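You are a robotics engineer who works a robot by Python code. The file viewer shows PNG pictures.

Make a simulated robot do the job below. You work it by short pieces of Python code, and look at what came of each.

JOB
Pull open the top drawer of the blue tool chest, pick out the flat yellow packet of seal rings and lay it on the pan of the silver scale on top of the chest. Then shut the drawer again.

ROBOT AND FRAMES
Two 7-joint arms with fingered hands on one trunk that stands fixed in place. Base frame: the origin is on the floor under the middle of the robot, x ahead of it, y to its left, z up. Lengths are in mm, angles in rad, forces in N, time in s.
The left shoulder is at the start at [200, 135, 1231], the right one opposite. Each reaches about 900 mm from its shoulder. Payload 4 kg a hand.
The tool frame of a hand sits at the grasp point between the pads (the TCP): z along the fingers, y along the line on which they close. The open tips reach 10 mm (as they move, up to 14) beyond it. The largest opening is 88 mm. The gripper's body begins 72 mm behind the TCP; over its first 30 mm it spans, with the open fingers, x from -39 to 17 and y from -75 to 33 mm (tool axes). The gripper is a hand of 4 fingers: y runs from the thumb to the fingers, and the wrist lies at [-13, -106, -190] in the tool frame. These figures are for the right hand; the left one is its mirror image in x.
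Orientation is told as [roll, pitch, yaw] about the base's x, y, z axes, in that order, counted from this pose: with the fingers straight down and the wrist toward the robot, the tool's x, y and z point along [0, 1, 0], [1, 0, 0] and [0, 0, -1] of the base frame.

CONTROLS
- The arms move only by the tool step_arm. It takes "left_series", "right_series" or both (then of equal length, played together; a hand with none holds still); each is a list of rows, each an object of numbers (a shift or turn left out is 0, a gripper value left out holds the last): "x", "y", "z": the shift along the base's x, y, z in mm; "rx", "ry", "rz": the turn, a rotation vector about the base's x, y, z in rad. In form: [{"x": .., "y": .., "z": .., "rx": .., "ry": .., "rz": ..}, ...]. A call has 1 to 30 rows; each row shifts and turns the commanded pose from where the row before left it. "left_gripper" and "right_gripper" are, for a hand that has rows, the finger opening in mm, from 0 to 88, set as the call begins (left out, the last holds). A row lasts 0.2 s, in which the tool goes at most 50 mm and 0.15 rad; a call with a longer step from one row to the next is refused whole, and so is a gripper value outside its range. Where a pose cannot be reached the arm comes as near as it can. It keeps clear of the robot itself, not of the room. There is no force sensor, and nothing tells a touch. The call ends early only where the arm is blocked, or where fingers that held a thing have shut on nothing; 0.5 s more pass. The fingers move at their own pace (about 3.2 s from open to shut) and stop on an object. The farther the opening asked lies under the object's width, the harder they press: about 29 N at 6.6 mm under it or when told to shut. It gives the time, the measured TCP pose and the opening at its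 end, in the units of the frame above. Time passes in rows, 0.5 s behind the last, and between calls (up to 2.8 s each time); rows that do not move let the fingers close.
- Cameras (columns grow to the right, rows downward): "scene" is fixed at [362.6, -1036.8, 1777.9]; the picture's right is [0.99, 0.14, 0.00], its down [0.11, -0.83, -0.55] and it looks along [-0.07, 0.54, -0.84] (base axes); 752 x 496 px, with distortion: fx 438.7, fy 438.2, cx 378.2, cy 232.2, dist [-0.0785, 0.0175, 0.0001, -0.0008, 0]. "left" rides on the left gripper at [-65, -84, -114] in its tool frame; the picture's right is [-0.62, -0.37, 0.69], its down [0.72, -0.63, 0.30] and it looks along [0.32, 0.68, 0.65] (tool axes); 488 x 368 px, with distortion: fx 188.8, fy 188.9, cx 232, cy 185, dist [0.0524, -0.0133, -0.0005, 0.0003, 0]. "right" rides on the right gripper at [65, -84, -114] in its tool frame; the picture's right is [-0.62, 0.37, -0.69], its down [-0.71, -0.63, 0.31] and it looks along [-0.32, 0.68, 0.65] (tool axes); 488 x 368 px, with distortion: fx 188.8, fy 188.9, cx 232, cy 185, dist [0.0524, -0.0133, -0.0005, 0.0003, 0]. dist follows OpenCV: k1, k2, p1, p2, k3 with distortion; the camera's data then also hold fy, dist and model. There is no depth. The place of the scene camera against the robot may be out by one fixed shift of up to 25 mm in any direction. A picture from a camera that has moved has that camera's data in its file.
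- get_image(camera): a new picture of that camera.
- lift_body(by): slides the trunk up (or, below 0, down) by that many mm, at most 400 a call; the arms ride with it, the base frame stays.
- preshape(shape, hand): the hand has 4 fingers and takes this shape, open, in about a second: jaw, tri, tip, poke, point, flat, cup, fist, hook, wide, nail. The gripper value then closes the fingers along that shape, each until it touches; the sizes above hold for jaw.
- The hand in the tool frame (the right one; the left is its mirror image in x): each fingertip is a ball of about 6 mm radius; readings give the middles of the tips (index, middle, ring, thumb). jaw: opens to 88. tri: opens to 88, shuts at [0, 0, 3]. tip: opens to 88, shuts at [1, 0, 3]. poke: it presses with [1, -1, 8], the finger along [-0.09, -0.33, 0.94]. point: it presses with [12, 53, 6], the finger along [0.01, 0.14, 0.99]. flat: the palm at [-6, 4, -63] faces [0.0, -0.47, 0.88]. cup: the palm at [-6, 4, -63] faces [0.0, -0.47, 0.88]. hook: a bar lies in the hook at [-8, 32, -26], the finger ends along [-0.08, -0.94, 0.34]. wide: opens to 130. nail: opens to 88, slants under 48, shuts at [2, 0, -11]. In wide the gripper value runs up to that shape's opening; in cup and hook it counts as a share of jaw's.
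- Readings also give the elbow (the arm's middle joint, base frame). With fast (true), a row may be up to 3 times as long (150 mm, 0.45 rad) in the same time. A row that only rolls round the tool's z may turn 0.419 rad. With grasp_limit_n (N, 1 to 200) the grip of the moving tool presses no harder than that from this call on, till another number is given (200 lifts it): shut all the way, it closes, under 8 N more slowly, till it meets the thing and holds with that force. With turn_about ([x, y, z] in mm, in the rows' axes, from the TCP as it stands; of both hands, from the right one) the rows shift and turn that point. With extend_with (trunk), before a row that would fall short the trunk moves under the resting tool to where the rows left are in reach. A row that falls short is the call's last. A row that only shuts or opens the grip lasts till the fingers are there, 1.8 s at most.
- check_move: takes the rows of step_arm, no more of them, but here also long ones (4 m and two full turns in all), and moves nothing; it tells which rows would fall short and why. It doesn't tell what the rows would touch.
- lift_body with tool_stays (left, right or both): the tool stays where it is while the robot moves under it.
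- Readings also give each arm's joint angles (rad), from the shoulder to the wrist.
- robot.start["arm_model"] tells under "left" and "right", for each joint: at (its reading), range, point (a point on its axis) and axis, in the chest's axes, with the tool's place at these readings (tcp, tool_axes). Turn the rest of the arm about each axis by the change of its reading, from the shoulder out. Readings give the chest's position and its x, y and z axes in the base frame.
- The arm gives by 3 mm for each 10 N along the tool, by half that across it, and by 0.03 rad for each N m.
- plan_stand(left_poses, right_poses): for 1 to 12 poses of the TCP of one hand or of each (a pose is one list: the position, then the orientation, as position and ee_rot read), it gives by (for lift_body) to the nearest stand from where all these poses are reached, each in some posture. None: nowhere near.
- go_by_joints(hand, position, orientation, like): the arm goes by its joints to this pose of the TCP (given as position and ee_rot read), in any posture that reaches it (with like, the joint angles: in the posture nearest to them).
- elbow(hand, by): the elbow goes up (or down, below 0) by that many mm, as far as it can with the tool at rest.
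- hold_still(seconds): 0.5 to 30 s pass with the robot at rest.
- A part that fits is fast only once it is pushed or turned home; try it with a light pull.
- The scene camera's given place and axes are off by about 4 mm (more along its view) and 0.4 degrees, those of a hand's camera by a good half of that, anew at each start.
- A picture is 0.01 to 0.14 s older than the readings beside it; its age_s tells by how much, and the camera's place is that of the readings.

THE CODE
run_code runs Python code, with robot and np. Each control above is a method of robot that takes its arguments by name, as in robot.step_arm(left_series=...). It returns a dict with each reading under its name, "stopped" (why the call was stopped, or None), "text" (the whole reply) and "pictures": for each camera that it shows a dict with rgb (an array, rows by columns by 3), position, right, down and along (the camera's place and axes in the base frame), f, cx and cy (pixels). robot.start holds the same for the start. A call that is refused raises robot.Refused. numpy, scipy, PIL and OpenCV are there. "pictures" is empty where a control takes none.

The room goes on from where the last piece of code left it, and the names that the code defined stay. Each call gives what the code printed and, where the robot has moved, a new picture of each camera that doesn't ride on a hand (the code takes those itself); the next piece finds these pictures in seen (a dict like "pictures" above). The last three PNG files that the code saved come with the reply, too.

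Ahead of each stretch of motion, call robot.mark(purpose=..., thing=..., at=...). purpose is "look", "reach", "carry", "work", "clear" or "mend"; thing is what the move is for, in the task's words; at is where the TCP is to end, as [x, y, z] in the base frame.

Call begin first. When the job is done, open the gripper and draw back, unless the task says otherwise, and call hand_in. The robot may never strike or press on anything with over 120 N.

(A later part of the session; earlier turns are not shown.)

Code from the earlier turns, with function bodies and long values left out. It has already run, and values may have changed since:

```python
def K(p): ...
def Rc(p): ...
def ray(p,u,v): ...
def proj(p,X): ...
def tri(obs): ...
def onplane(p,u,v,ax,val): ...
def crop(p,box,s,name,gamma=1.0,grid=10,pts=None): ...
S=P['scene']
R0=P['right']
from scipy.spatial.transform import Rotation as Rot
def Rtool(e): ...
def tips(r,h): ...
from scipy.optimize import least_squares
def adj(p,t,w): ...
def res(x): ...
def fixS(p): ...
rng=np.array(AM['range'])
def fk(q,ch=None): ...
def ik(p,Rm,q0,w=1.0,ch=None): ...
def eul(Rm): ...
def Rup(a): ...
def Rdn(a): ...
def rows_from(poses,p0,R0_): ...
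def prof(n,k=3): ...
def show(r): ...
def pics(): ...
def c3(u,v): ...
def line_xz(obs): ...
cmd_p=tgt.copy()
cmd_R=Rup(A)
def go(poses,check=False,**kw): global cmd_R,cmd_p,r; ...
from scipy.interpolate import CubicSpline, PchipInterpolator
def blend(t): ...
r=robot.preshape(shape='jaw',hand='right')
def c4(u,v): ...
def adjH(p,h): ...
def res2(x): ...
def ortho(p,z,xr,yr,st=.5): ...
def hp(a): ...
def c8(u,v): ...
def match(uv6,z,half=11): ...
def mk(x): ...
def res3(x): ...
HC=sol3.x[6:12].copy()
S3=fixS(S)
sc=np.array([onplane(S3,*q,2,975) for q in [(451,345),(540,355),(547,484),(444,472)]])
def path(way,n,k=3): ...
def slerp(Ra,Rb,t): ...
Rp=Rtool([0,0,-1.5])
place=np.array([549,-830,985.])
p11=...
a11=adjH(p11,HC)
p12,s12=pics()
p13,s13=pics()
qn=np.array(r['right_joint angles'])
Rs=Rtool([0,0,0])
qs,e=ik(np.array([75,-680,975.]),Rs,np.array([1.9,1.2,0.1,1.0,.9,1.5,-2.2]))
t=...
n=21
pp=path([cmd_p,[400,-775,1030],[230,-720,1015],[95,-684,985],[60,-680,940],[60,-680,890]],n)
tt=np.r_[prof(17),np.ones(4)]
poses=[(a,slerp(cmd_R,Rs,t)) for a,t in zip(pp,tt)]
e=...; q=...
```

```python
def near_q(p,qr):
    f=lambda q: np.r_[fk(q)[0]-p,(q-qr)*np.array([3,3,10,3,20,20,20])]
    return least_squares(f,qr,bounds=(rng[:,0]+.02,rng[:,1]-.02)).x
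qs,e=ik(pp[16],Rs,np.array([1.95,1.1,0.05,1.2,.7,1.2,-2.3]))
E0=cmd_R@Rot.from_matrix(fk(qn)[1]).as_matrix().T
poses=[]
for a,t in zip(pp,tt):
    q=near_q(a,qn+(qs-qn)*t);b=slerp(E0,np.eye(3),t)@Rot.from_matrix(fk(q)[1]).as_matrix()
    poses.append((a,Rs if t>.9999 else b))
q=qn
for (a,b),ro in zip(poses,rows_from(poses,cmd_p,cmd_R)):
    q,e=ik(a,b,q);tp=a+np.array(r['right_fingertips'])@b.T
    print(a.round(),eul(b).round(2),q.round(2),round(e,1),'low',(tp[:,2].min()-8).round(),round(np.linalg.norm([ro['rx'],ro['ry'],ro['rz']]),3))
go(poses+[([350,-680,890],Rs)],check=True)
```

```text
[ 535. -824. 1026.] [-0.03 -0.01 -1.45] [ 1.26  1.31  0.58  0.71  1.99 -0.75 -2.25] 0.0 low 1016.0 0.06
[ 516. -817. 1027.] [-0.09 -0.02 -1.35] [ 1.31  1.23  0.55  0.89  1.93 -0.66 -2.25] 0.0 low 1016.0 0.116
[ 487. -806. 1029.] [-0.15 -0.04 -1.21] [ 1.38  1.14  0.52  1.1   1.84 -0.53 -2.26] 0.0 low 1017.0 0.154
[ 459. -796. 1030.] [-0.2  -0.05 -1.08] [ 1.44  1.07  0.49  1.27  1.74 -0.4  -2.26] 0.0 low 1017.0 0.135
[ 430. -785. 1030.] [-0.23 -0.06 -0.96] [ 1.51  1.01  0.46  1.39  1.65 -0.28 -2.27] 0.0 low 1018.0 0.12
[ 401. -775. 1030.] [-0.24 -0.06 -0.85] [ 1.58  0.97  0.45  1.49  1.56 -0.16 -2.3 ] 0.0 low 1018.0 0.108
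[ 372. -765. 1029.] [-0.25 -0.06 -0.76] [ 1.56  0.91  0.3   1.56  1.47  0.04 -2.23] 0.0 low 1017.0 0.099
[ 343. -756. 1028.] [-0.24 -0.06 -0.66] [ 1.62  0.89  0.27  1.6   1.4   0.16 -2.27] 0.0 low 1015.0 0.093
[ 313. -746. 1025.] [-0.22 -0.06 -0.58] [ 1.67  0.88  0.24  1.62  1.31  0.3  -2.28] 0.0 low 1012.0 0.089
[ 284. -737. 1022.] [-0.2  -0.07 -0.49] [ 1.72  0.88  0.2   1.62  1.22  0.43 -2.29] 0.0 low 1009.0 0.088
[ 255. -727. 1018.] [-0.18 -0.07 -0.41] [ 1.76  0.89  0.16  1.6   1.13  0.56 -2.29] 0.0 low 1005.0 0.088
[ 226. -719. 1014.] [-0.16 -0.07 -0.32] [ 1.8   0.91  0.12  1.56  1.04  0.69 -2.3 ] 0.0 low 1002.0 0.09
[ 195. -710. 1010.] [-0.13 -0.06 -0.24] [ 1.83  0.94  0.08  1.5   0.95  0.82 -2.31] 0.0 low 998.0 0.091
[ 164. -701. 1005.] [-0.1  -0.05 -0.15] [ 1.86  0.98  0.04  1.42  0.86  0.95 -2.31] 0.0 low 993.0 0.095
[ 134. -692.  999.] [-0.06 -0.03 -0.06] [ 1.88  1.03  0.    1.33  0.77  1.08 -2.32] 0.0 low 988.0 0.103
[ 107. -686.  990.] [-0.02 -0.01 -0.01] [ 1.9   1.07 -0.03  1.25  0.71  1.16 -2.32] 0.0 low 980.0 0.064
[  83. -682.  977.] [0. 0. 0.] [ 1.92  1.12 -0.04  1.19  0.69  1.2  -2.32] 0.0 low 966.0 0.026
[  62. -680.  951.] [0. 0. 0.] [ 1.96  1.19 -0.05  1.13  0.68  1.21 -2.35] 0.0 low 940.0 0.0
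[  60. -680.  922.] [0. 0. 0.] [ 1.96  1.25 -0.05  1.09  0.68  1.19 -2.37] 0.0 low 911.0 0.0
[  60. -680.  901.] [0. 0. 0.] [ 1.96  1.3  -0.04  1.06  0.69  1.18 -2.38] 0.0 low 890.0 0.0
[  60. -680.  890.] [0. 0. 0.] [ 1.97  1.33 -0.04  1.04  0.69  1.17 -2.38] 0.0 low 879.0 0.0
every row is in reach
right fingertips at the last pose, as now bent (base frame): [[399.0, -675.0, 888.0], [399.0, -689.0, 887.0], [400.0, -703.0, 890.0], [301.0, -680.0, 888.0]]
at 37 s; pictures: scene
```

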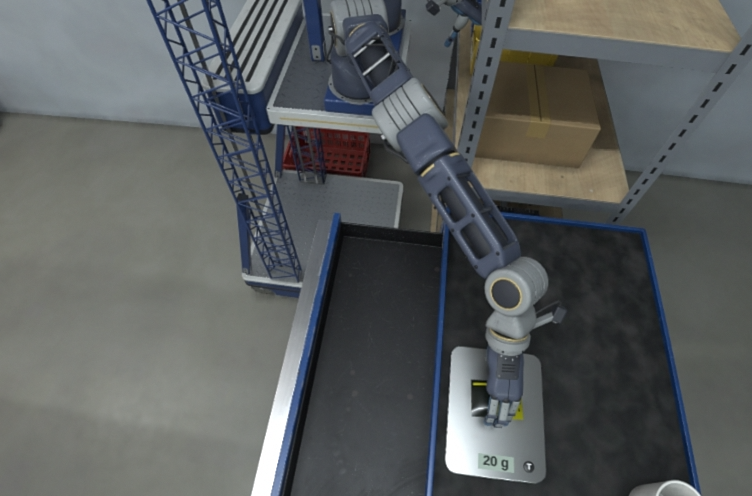

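```python
poses[2]=(poses[2][0],slerp(poses[1][1],poses[2][1],.94))
poses[-1]=(np.array([62,-680,893.]),Rs)
t=robot.check_move(right_series=rows_from(poses,cmd_p,cmd_R))['text'];print(t)
if t.startswith('every row'):
    robot.mark(purpose='reach',thing='pull of the top drawer',at=[62,-680,893])
    go(poses)
    p14,s14=pics()
    crop(p14,(0,0,488,368),2,'a.png',0.8,20)
    crop(s14,(200,240,360,360),7,'b.png',0.8,10,proj(s14,np.r_[tips(r,'right'),[[142,-680,925]]]))
```

```text
every row is in reach
right fingertips at the last pose, as now bent (base frame): [[111.0, -675.0, 891.0], [111.0, -689.0, 890.0], [112.0, -703.0, 893.0], [13.0, -680.0, 891.0]]
stopped None t 41.8 pos [60.9, -678.8, 894.0] rot [-0.002, -0.006, -0.004] open 84.3 
tips [[4.7, 49.8, 1.4], [-9.0, 49.2, 3.0], [-23.3, 50.2, 0.3], [-1.0, -48.1, 1.8]] 
q [1.988, 1.312, -0.003, 1.058, 0.656, 1.159, -2.375] chest [200.1, -0.9, 1229.8] left [452.4, -87.5, 1173.2] 
tips base [[110.7, -674.3, 892.9], [110.1, -688.0, 891.3], [111.0, -702.3, 894.0], [12.8, -679.6, 891.9]]
at 42 s; pictures: scene, a.png, b.png
```

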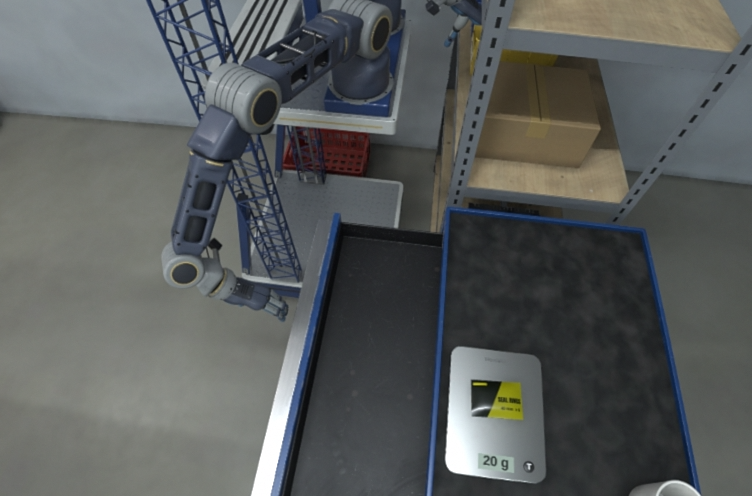

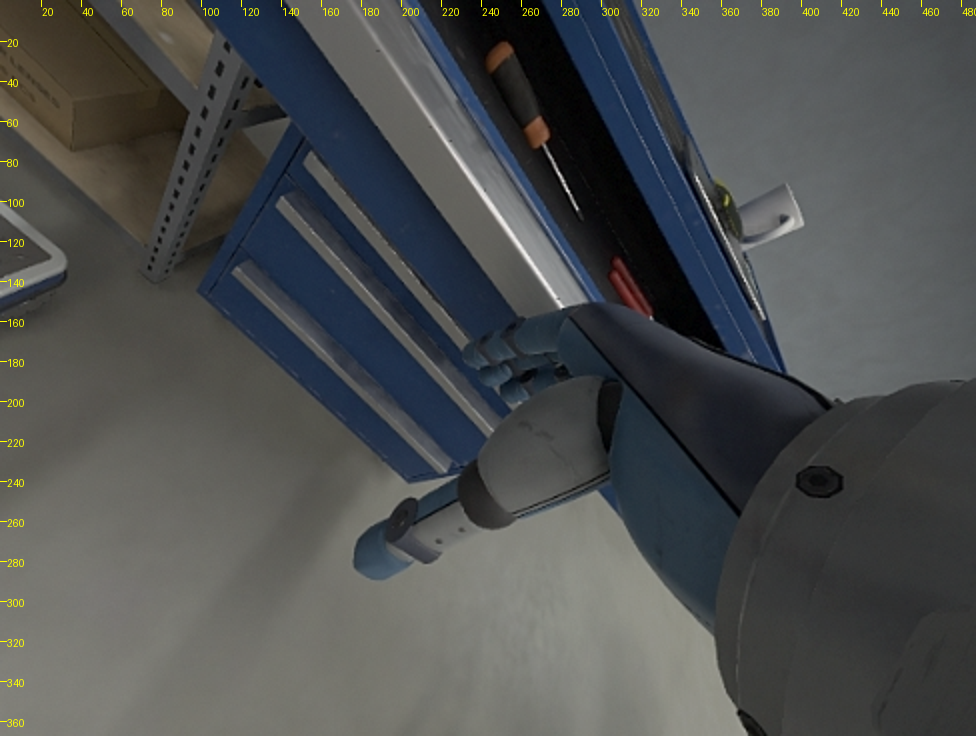

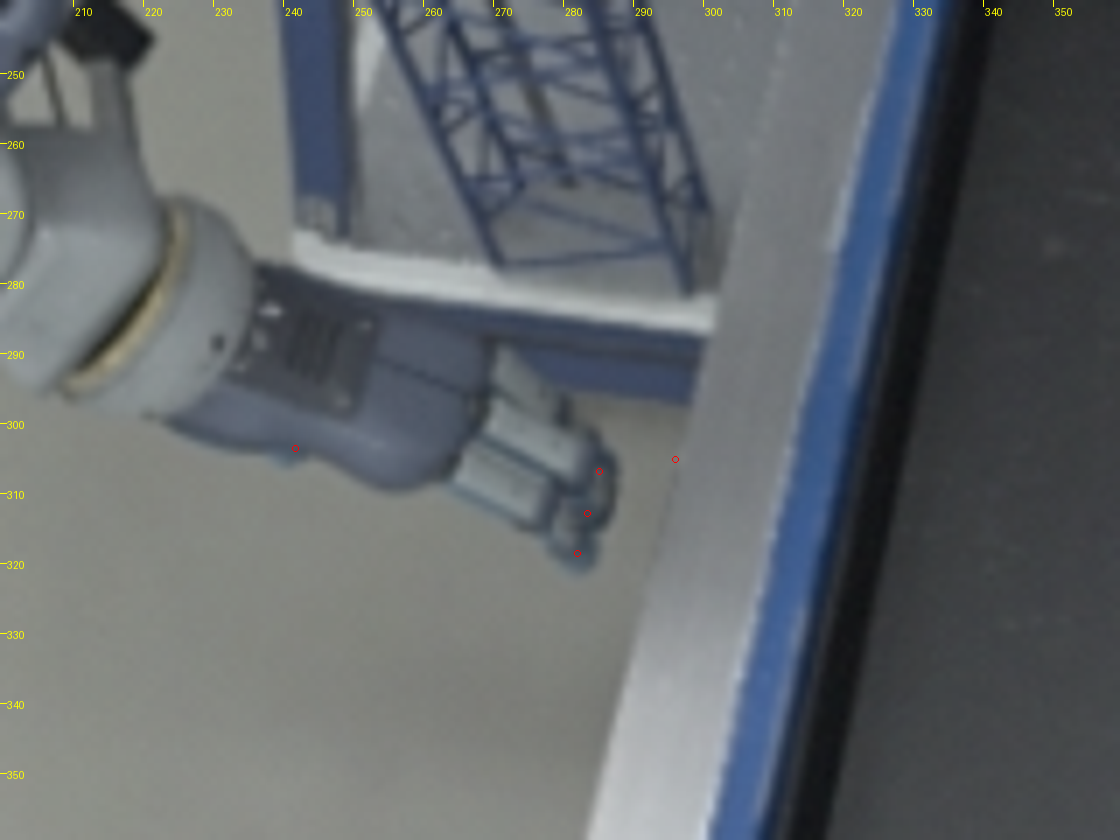

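```python
robot.mark(purpose='work',thing='top drawer',at=[345,-680,893])
dx=np.array([9,8,7,9,13,18,22,22,22,22,22,22,20,18,15,12,9,6,4,3.]);xs=62+np.cumsum(dx);print(xs)
go([[x,-680,893] for x in xs])
p15,s15=pics()
def edge(p,rows_=(380,420,460,490)):
    o=[]
    for v in rows_:
        o.append(p['rgb'][v-1:v+2,390:440].astype(float).mean((0,2)).round().astype(int))
    return o
for a,b in zip(edge(S),edge(s15)): print(' '.join(map(str,a)));print(' '.join(map(str,b)));print()
crop(p15,(0,0,488,368),3,'a.png',0.8,20)
both=dict(rgb=np.concatenate([S['rgb'][195:345,395:465],s15['rgb'][195:345,395:465]],1))
crop(both,(0,0,140,150),7,'b.png',0.8,10)
```

```text
[ 71.  79.  86.  95. 108. 126. 148. 170. 192. 214. 236. 258. 278. 296.
 311. 323. 332. 338. 342. 345.]
stopped None t 46.1 pos [344.2, -680.6, 892.7] rot [0.0, -0.005, -0.005] open 84.5 
tips [[4.7, 49.8, 1.4], [-10.3, 49.3, 3.7], [-23.3, 50.2, 0.3], [-1.0, -48.1, 1.8]] 
q [1.578, 1.199, 0.12, 1.358, 0.848, 0.754, -2.217] chest [200.4, -0.9, 1229.9] left [452.7, -87.5, 1173.0] 
tips base [[394.0, -676.1, 891.5], [393.5, -691.1, 889.2], [394.3, -704.2, 892.7], [296.1, -681.4, 890.7]]
107 107 106 104 104 104 103 104 103 103 103 103 102 102 101 103 119 134 126 149 145 139 153 147 151 142 164 174 175 174 170 167 170 174 173 170 166 165 166 166 163 172 180 137 95 90 92 90 83 64
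106 106 105 105 104 103 104 103 103 104 103 102 102 102 100 102 118 133 126 149 146 137 153 146 151 143 163 173 174 174 170 167 169 173 173 169 164 164 167 166 163 172 179 136 94 90 91 90 83 64

111 110 110 108 108 107 107 107 107 106 105 107 135 169 153 161 183 154 205 163 185 165 186 231 232 228 227 225 225 226 230 230 221 214 218 230 232 217 204 192 144 97 97 106 104 95 76 46 43 44
111 110 110 109 108 107 107 107 106 106 106 105 135 170 153 159 182 155 205 163 183 163 186 230 231 227 227 225 226 226 229 230 220 213 218 230 233 216 204 192 143 95 98 105 105 95 77 47 43 43

115 115 114 112 112 113 110 114 168 235 207 176 205 176 216 167 228 206 191 255 255 255 255 255 255 254 255 255 255 255 255 255 254 255 255 254 252 176 104 109 132 132 116 91 61 50 48 49 50 52
115 115 113 113 113 112 109 113 167 234 207 176 205 175 216 167 229 206 190 255 255 255 255 255 255 254 255 255 255 255 255 255 255 255 255 255 252 175 103 108 131 132 116 91 61 49 48 49 51 52

124 125 125 122 126 190 254 225 194 180 182 207 173 233 243 188 255 255 255 254 255 255 254 255 254 254 255 255 254 255 255 255 255 255 255 174 106 128 159 154 131 100 68 59 59 58 58 59 61 63
124 124 125 122 125 191 254 225 193 181 182 206 174 233 241 188 255 255 255 255 255 255 255 254 255 255 255 255 255 255 255 255 255 255 254 169 103 127 159 155 131 99 68 58 59 58 58 60 61 63
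at 46 s; pictures: scene, a.png, b.png
```

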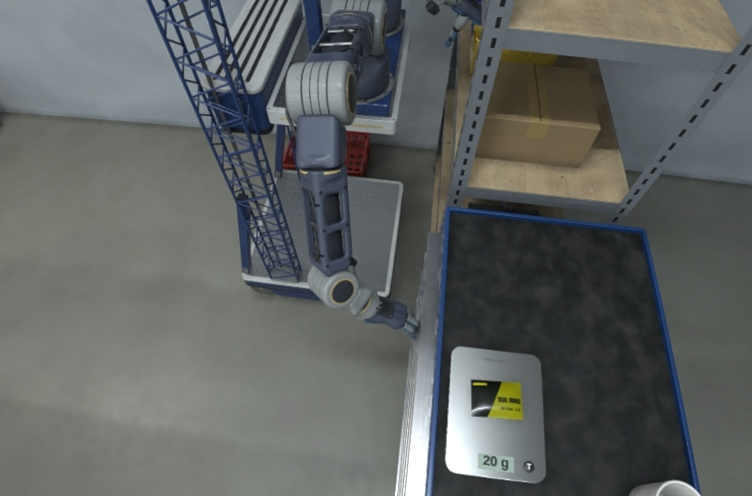

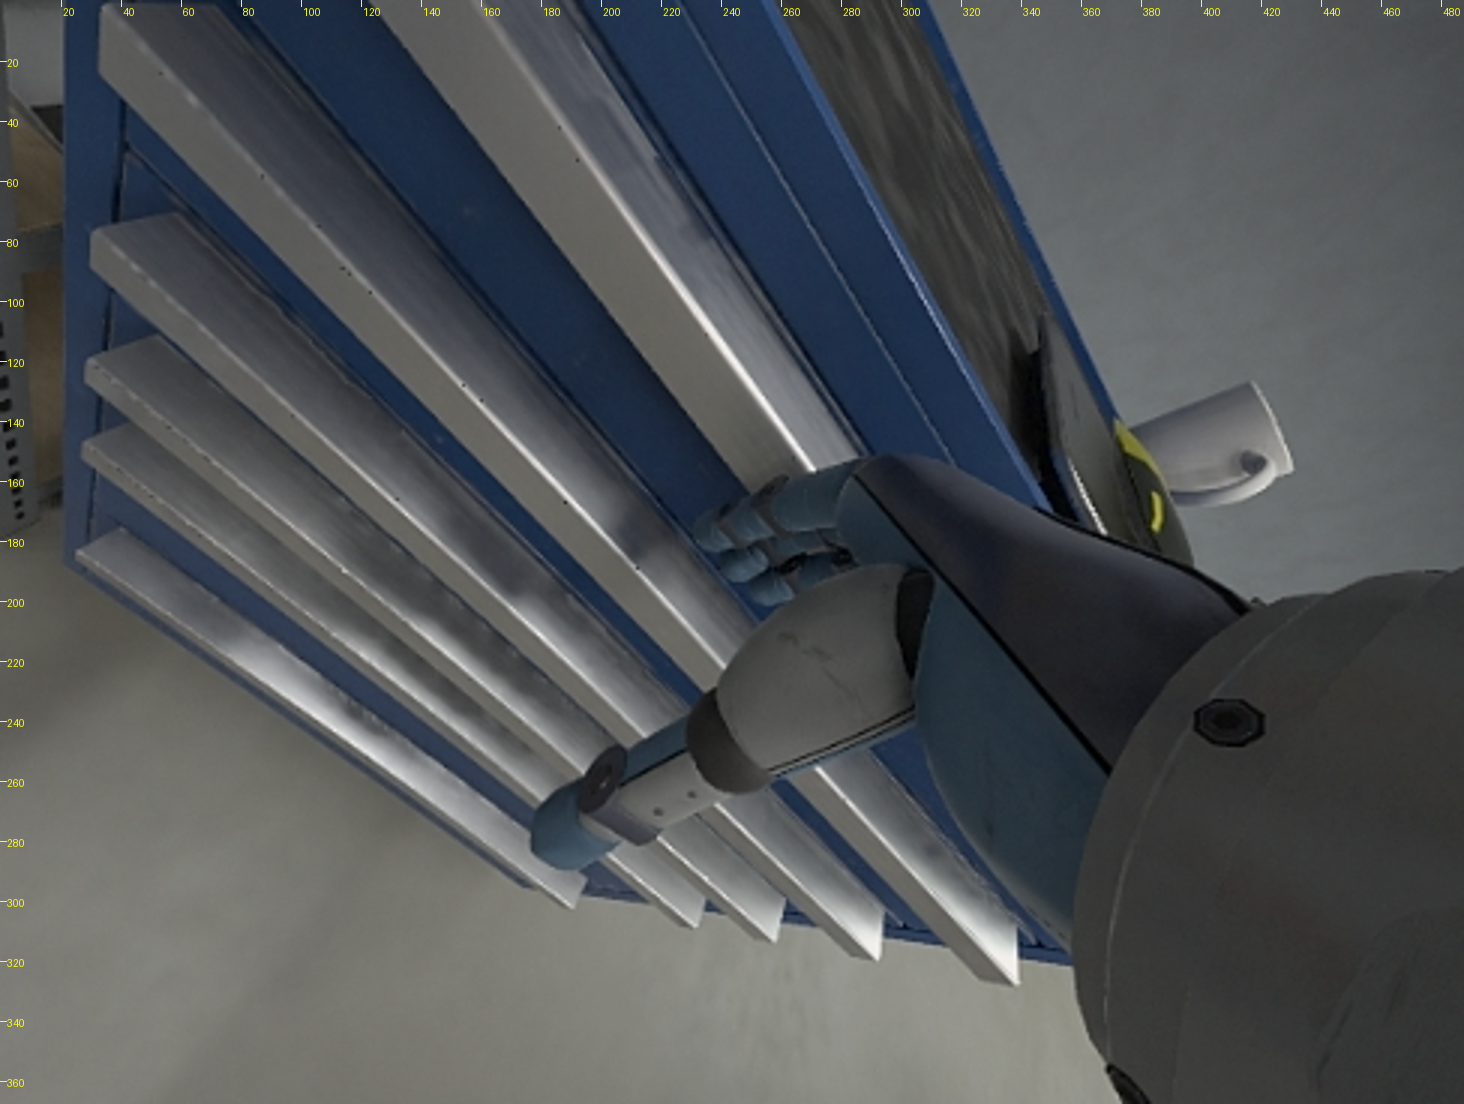

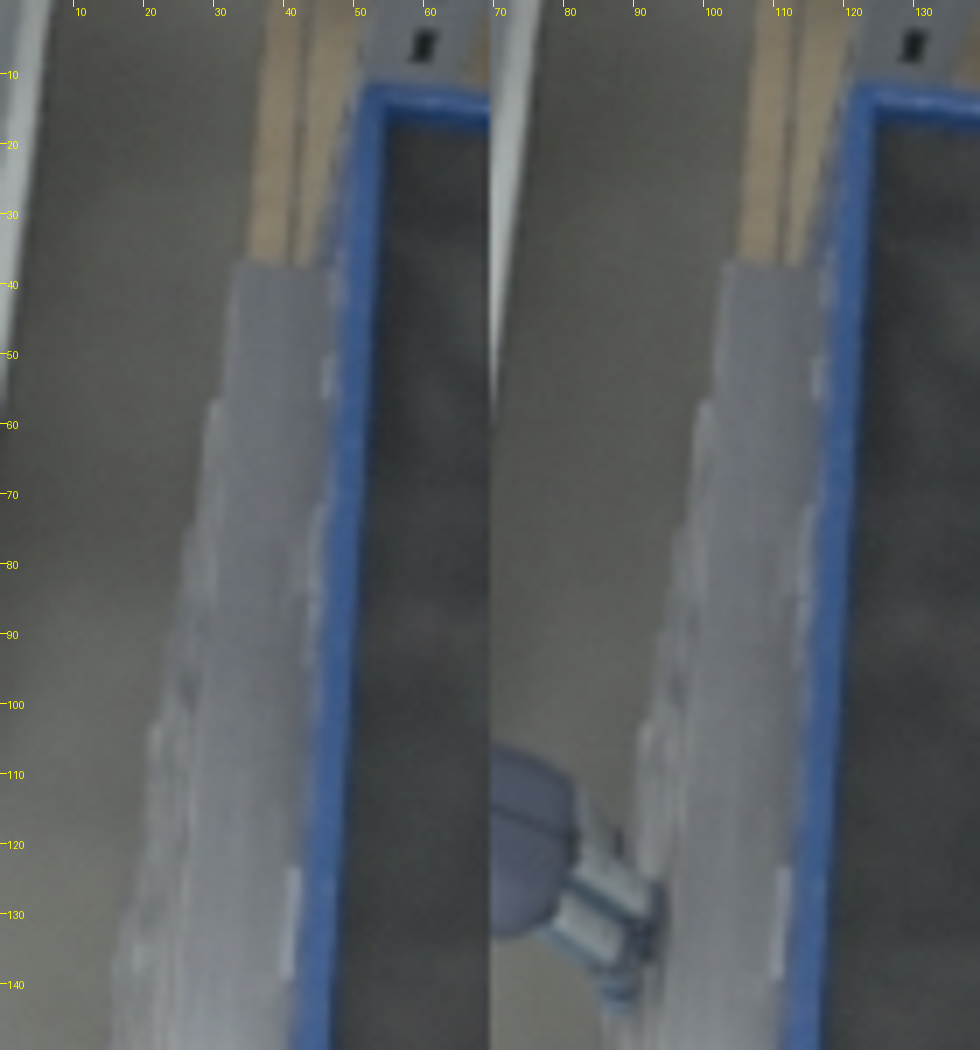

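```python
robot.mark(purpose='clear',thing='top drawer',at=[255,-640,1010])
go(path([cmd_p,[315,-677,905],[275,-658,960],[255,-640,1010]],7,2),right_gripper=88)
p16,s16=pics()
print([int(np.abs(a-b).max()) for a,b in zip(edge(S),edge(s16))])
crop(p16,(0,0,488,368),2,'a.png',0.8,0)
crop(s16,(380,190,752,496),3,'b.png',0.9,0)
```

```text
stopped None t 48.1 pos [256.3, -638.8, 1012.4] rot [0.0, -0.005, -0.006] open 86.0 
tips [[5.6, 49.6, 2.3], [-10.7, 48.9, 3.6], [-23.8, 52.0, 0.7], [0.1, -50.1, 1.2]] 
q [1.74, 0.866, 0.098, 1.642, 0.784, 0.878, -2.258] chest [200.3, -0.8, 1229.9] left [452.6, -87.4, 1173.1] 
tips base [[305.9, -633.5, 1010.3], [305.2, -649.8, 1009.0], [308.2, -662.9, 1012.0], [206.2, -638.4, 1010.9]]
[2, 3, 2, 6]
at 48 s; pictures: scene, a.png, b.png
```

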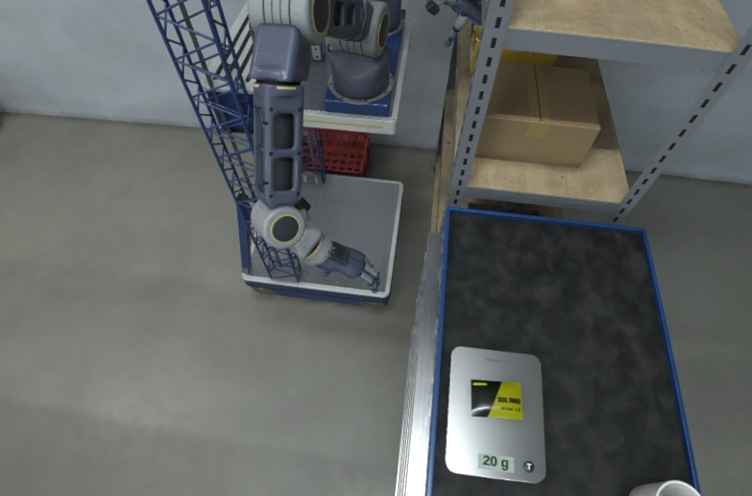

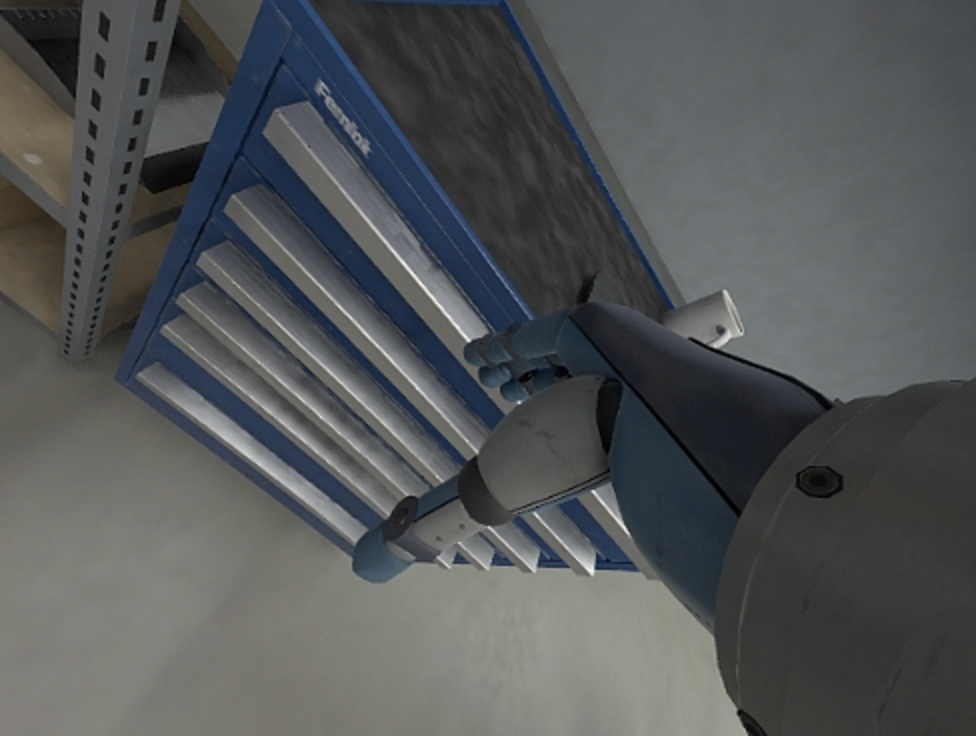

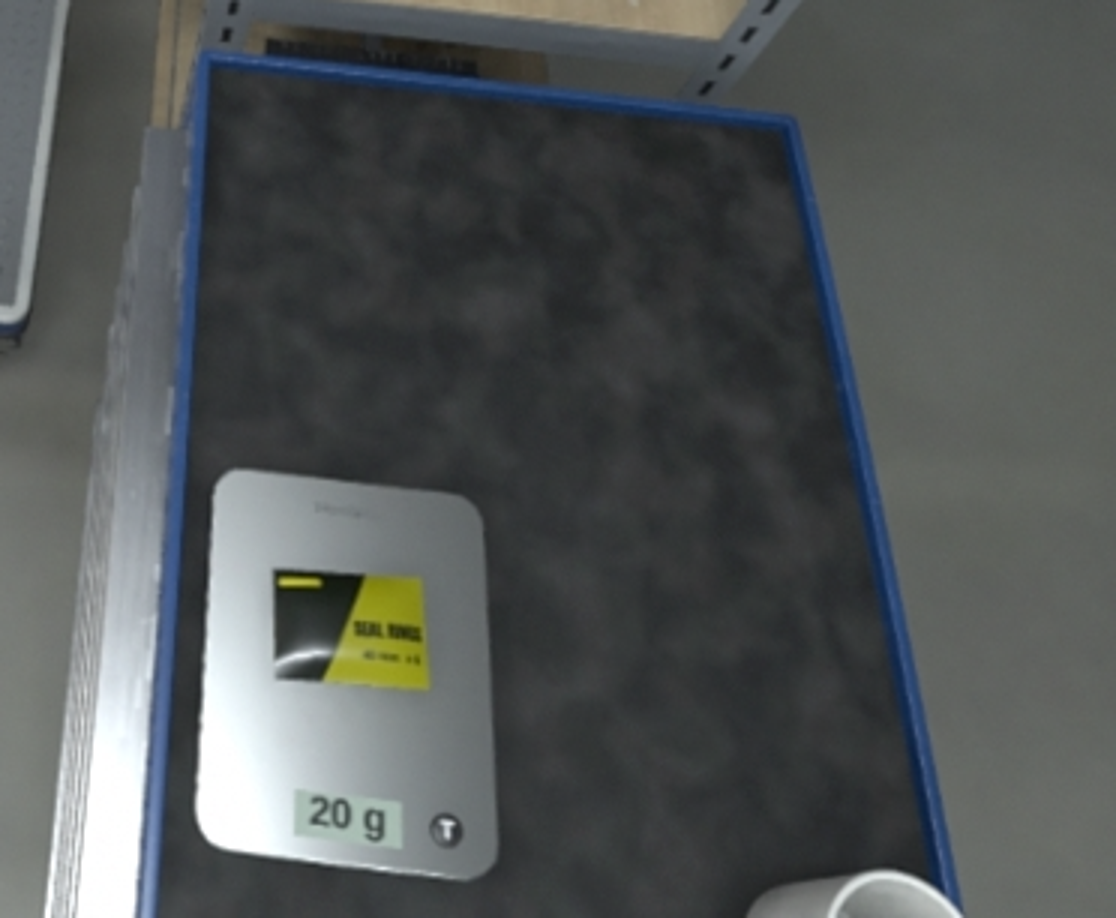

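Request:
hand_in()

```text
Handed in.
```

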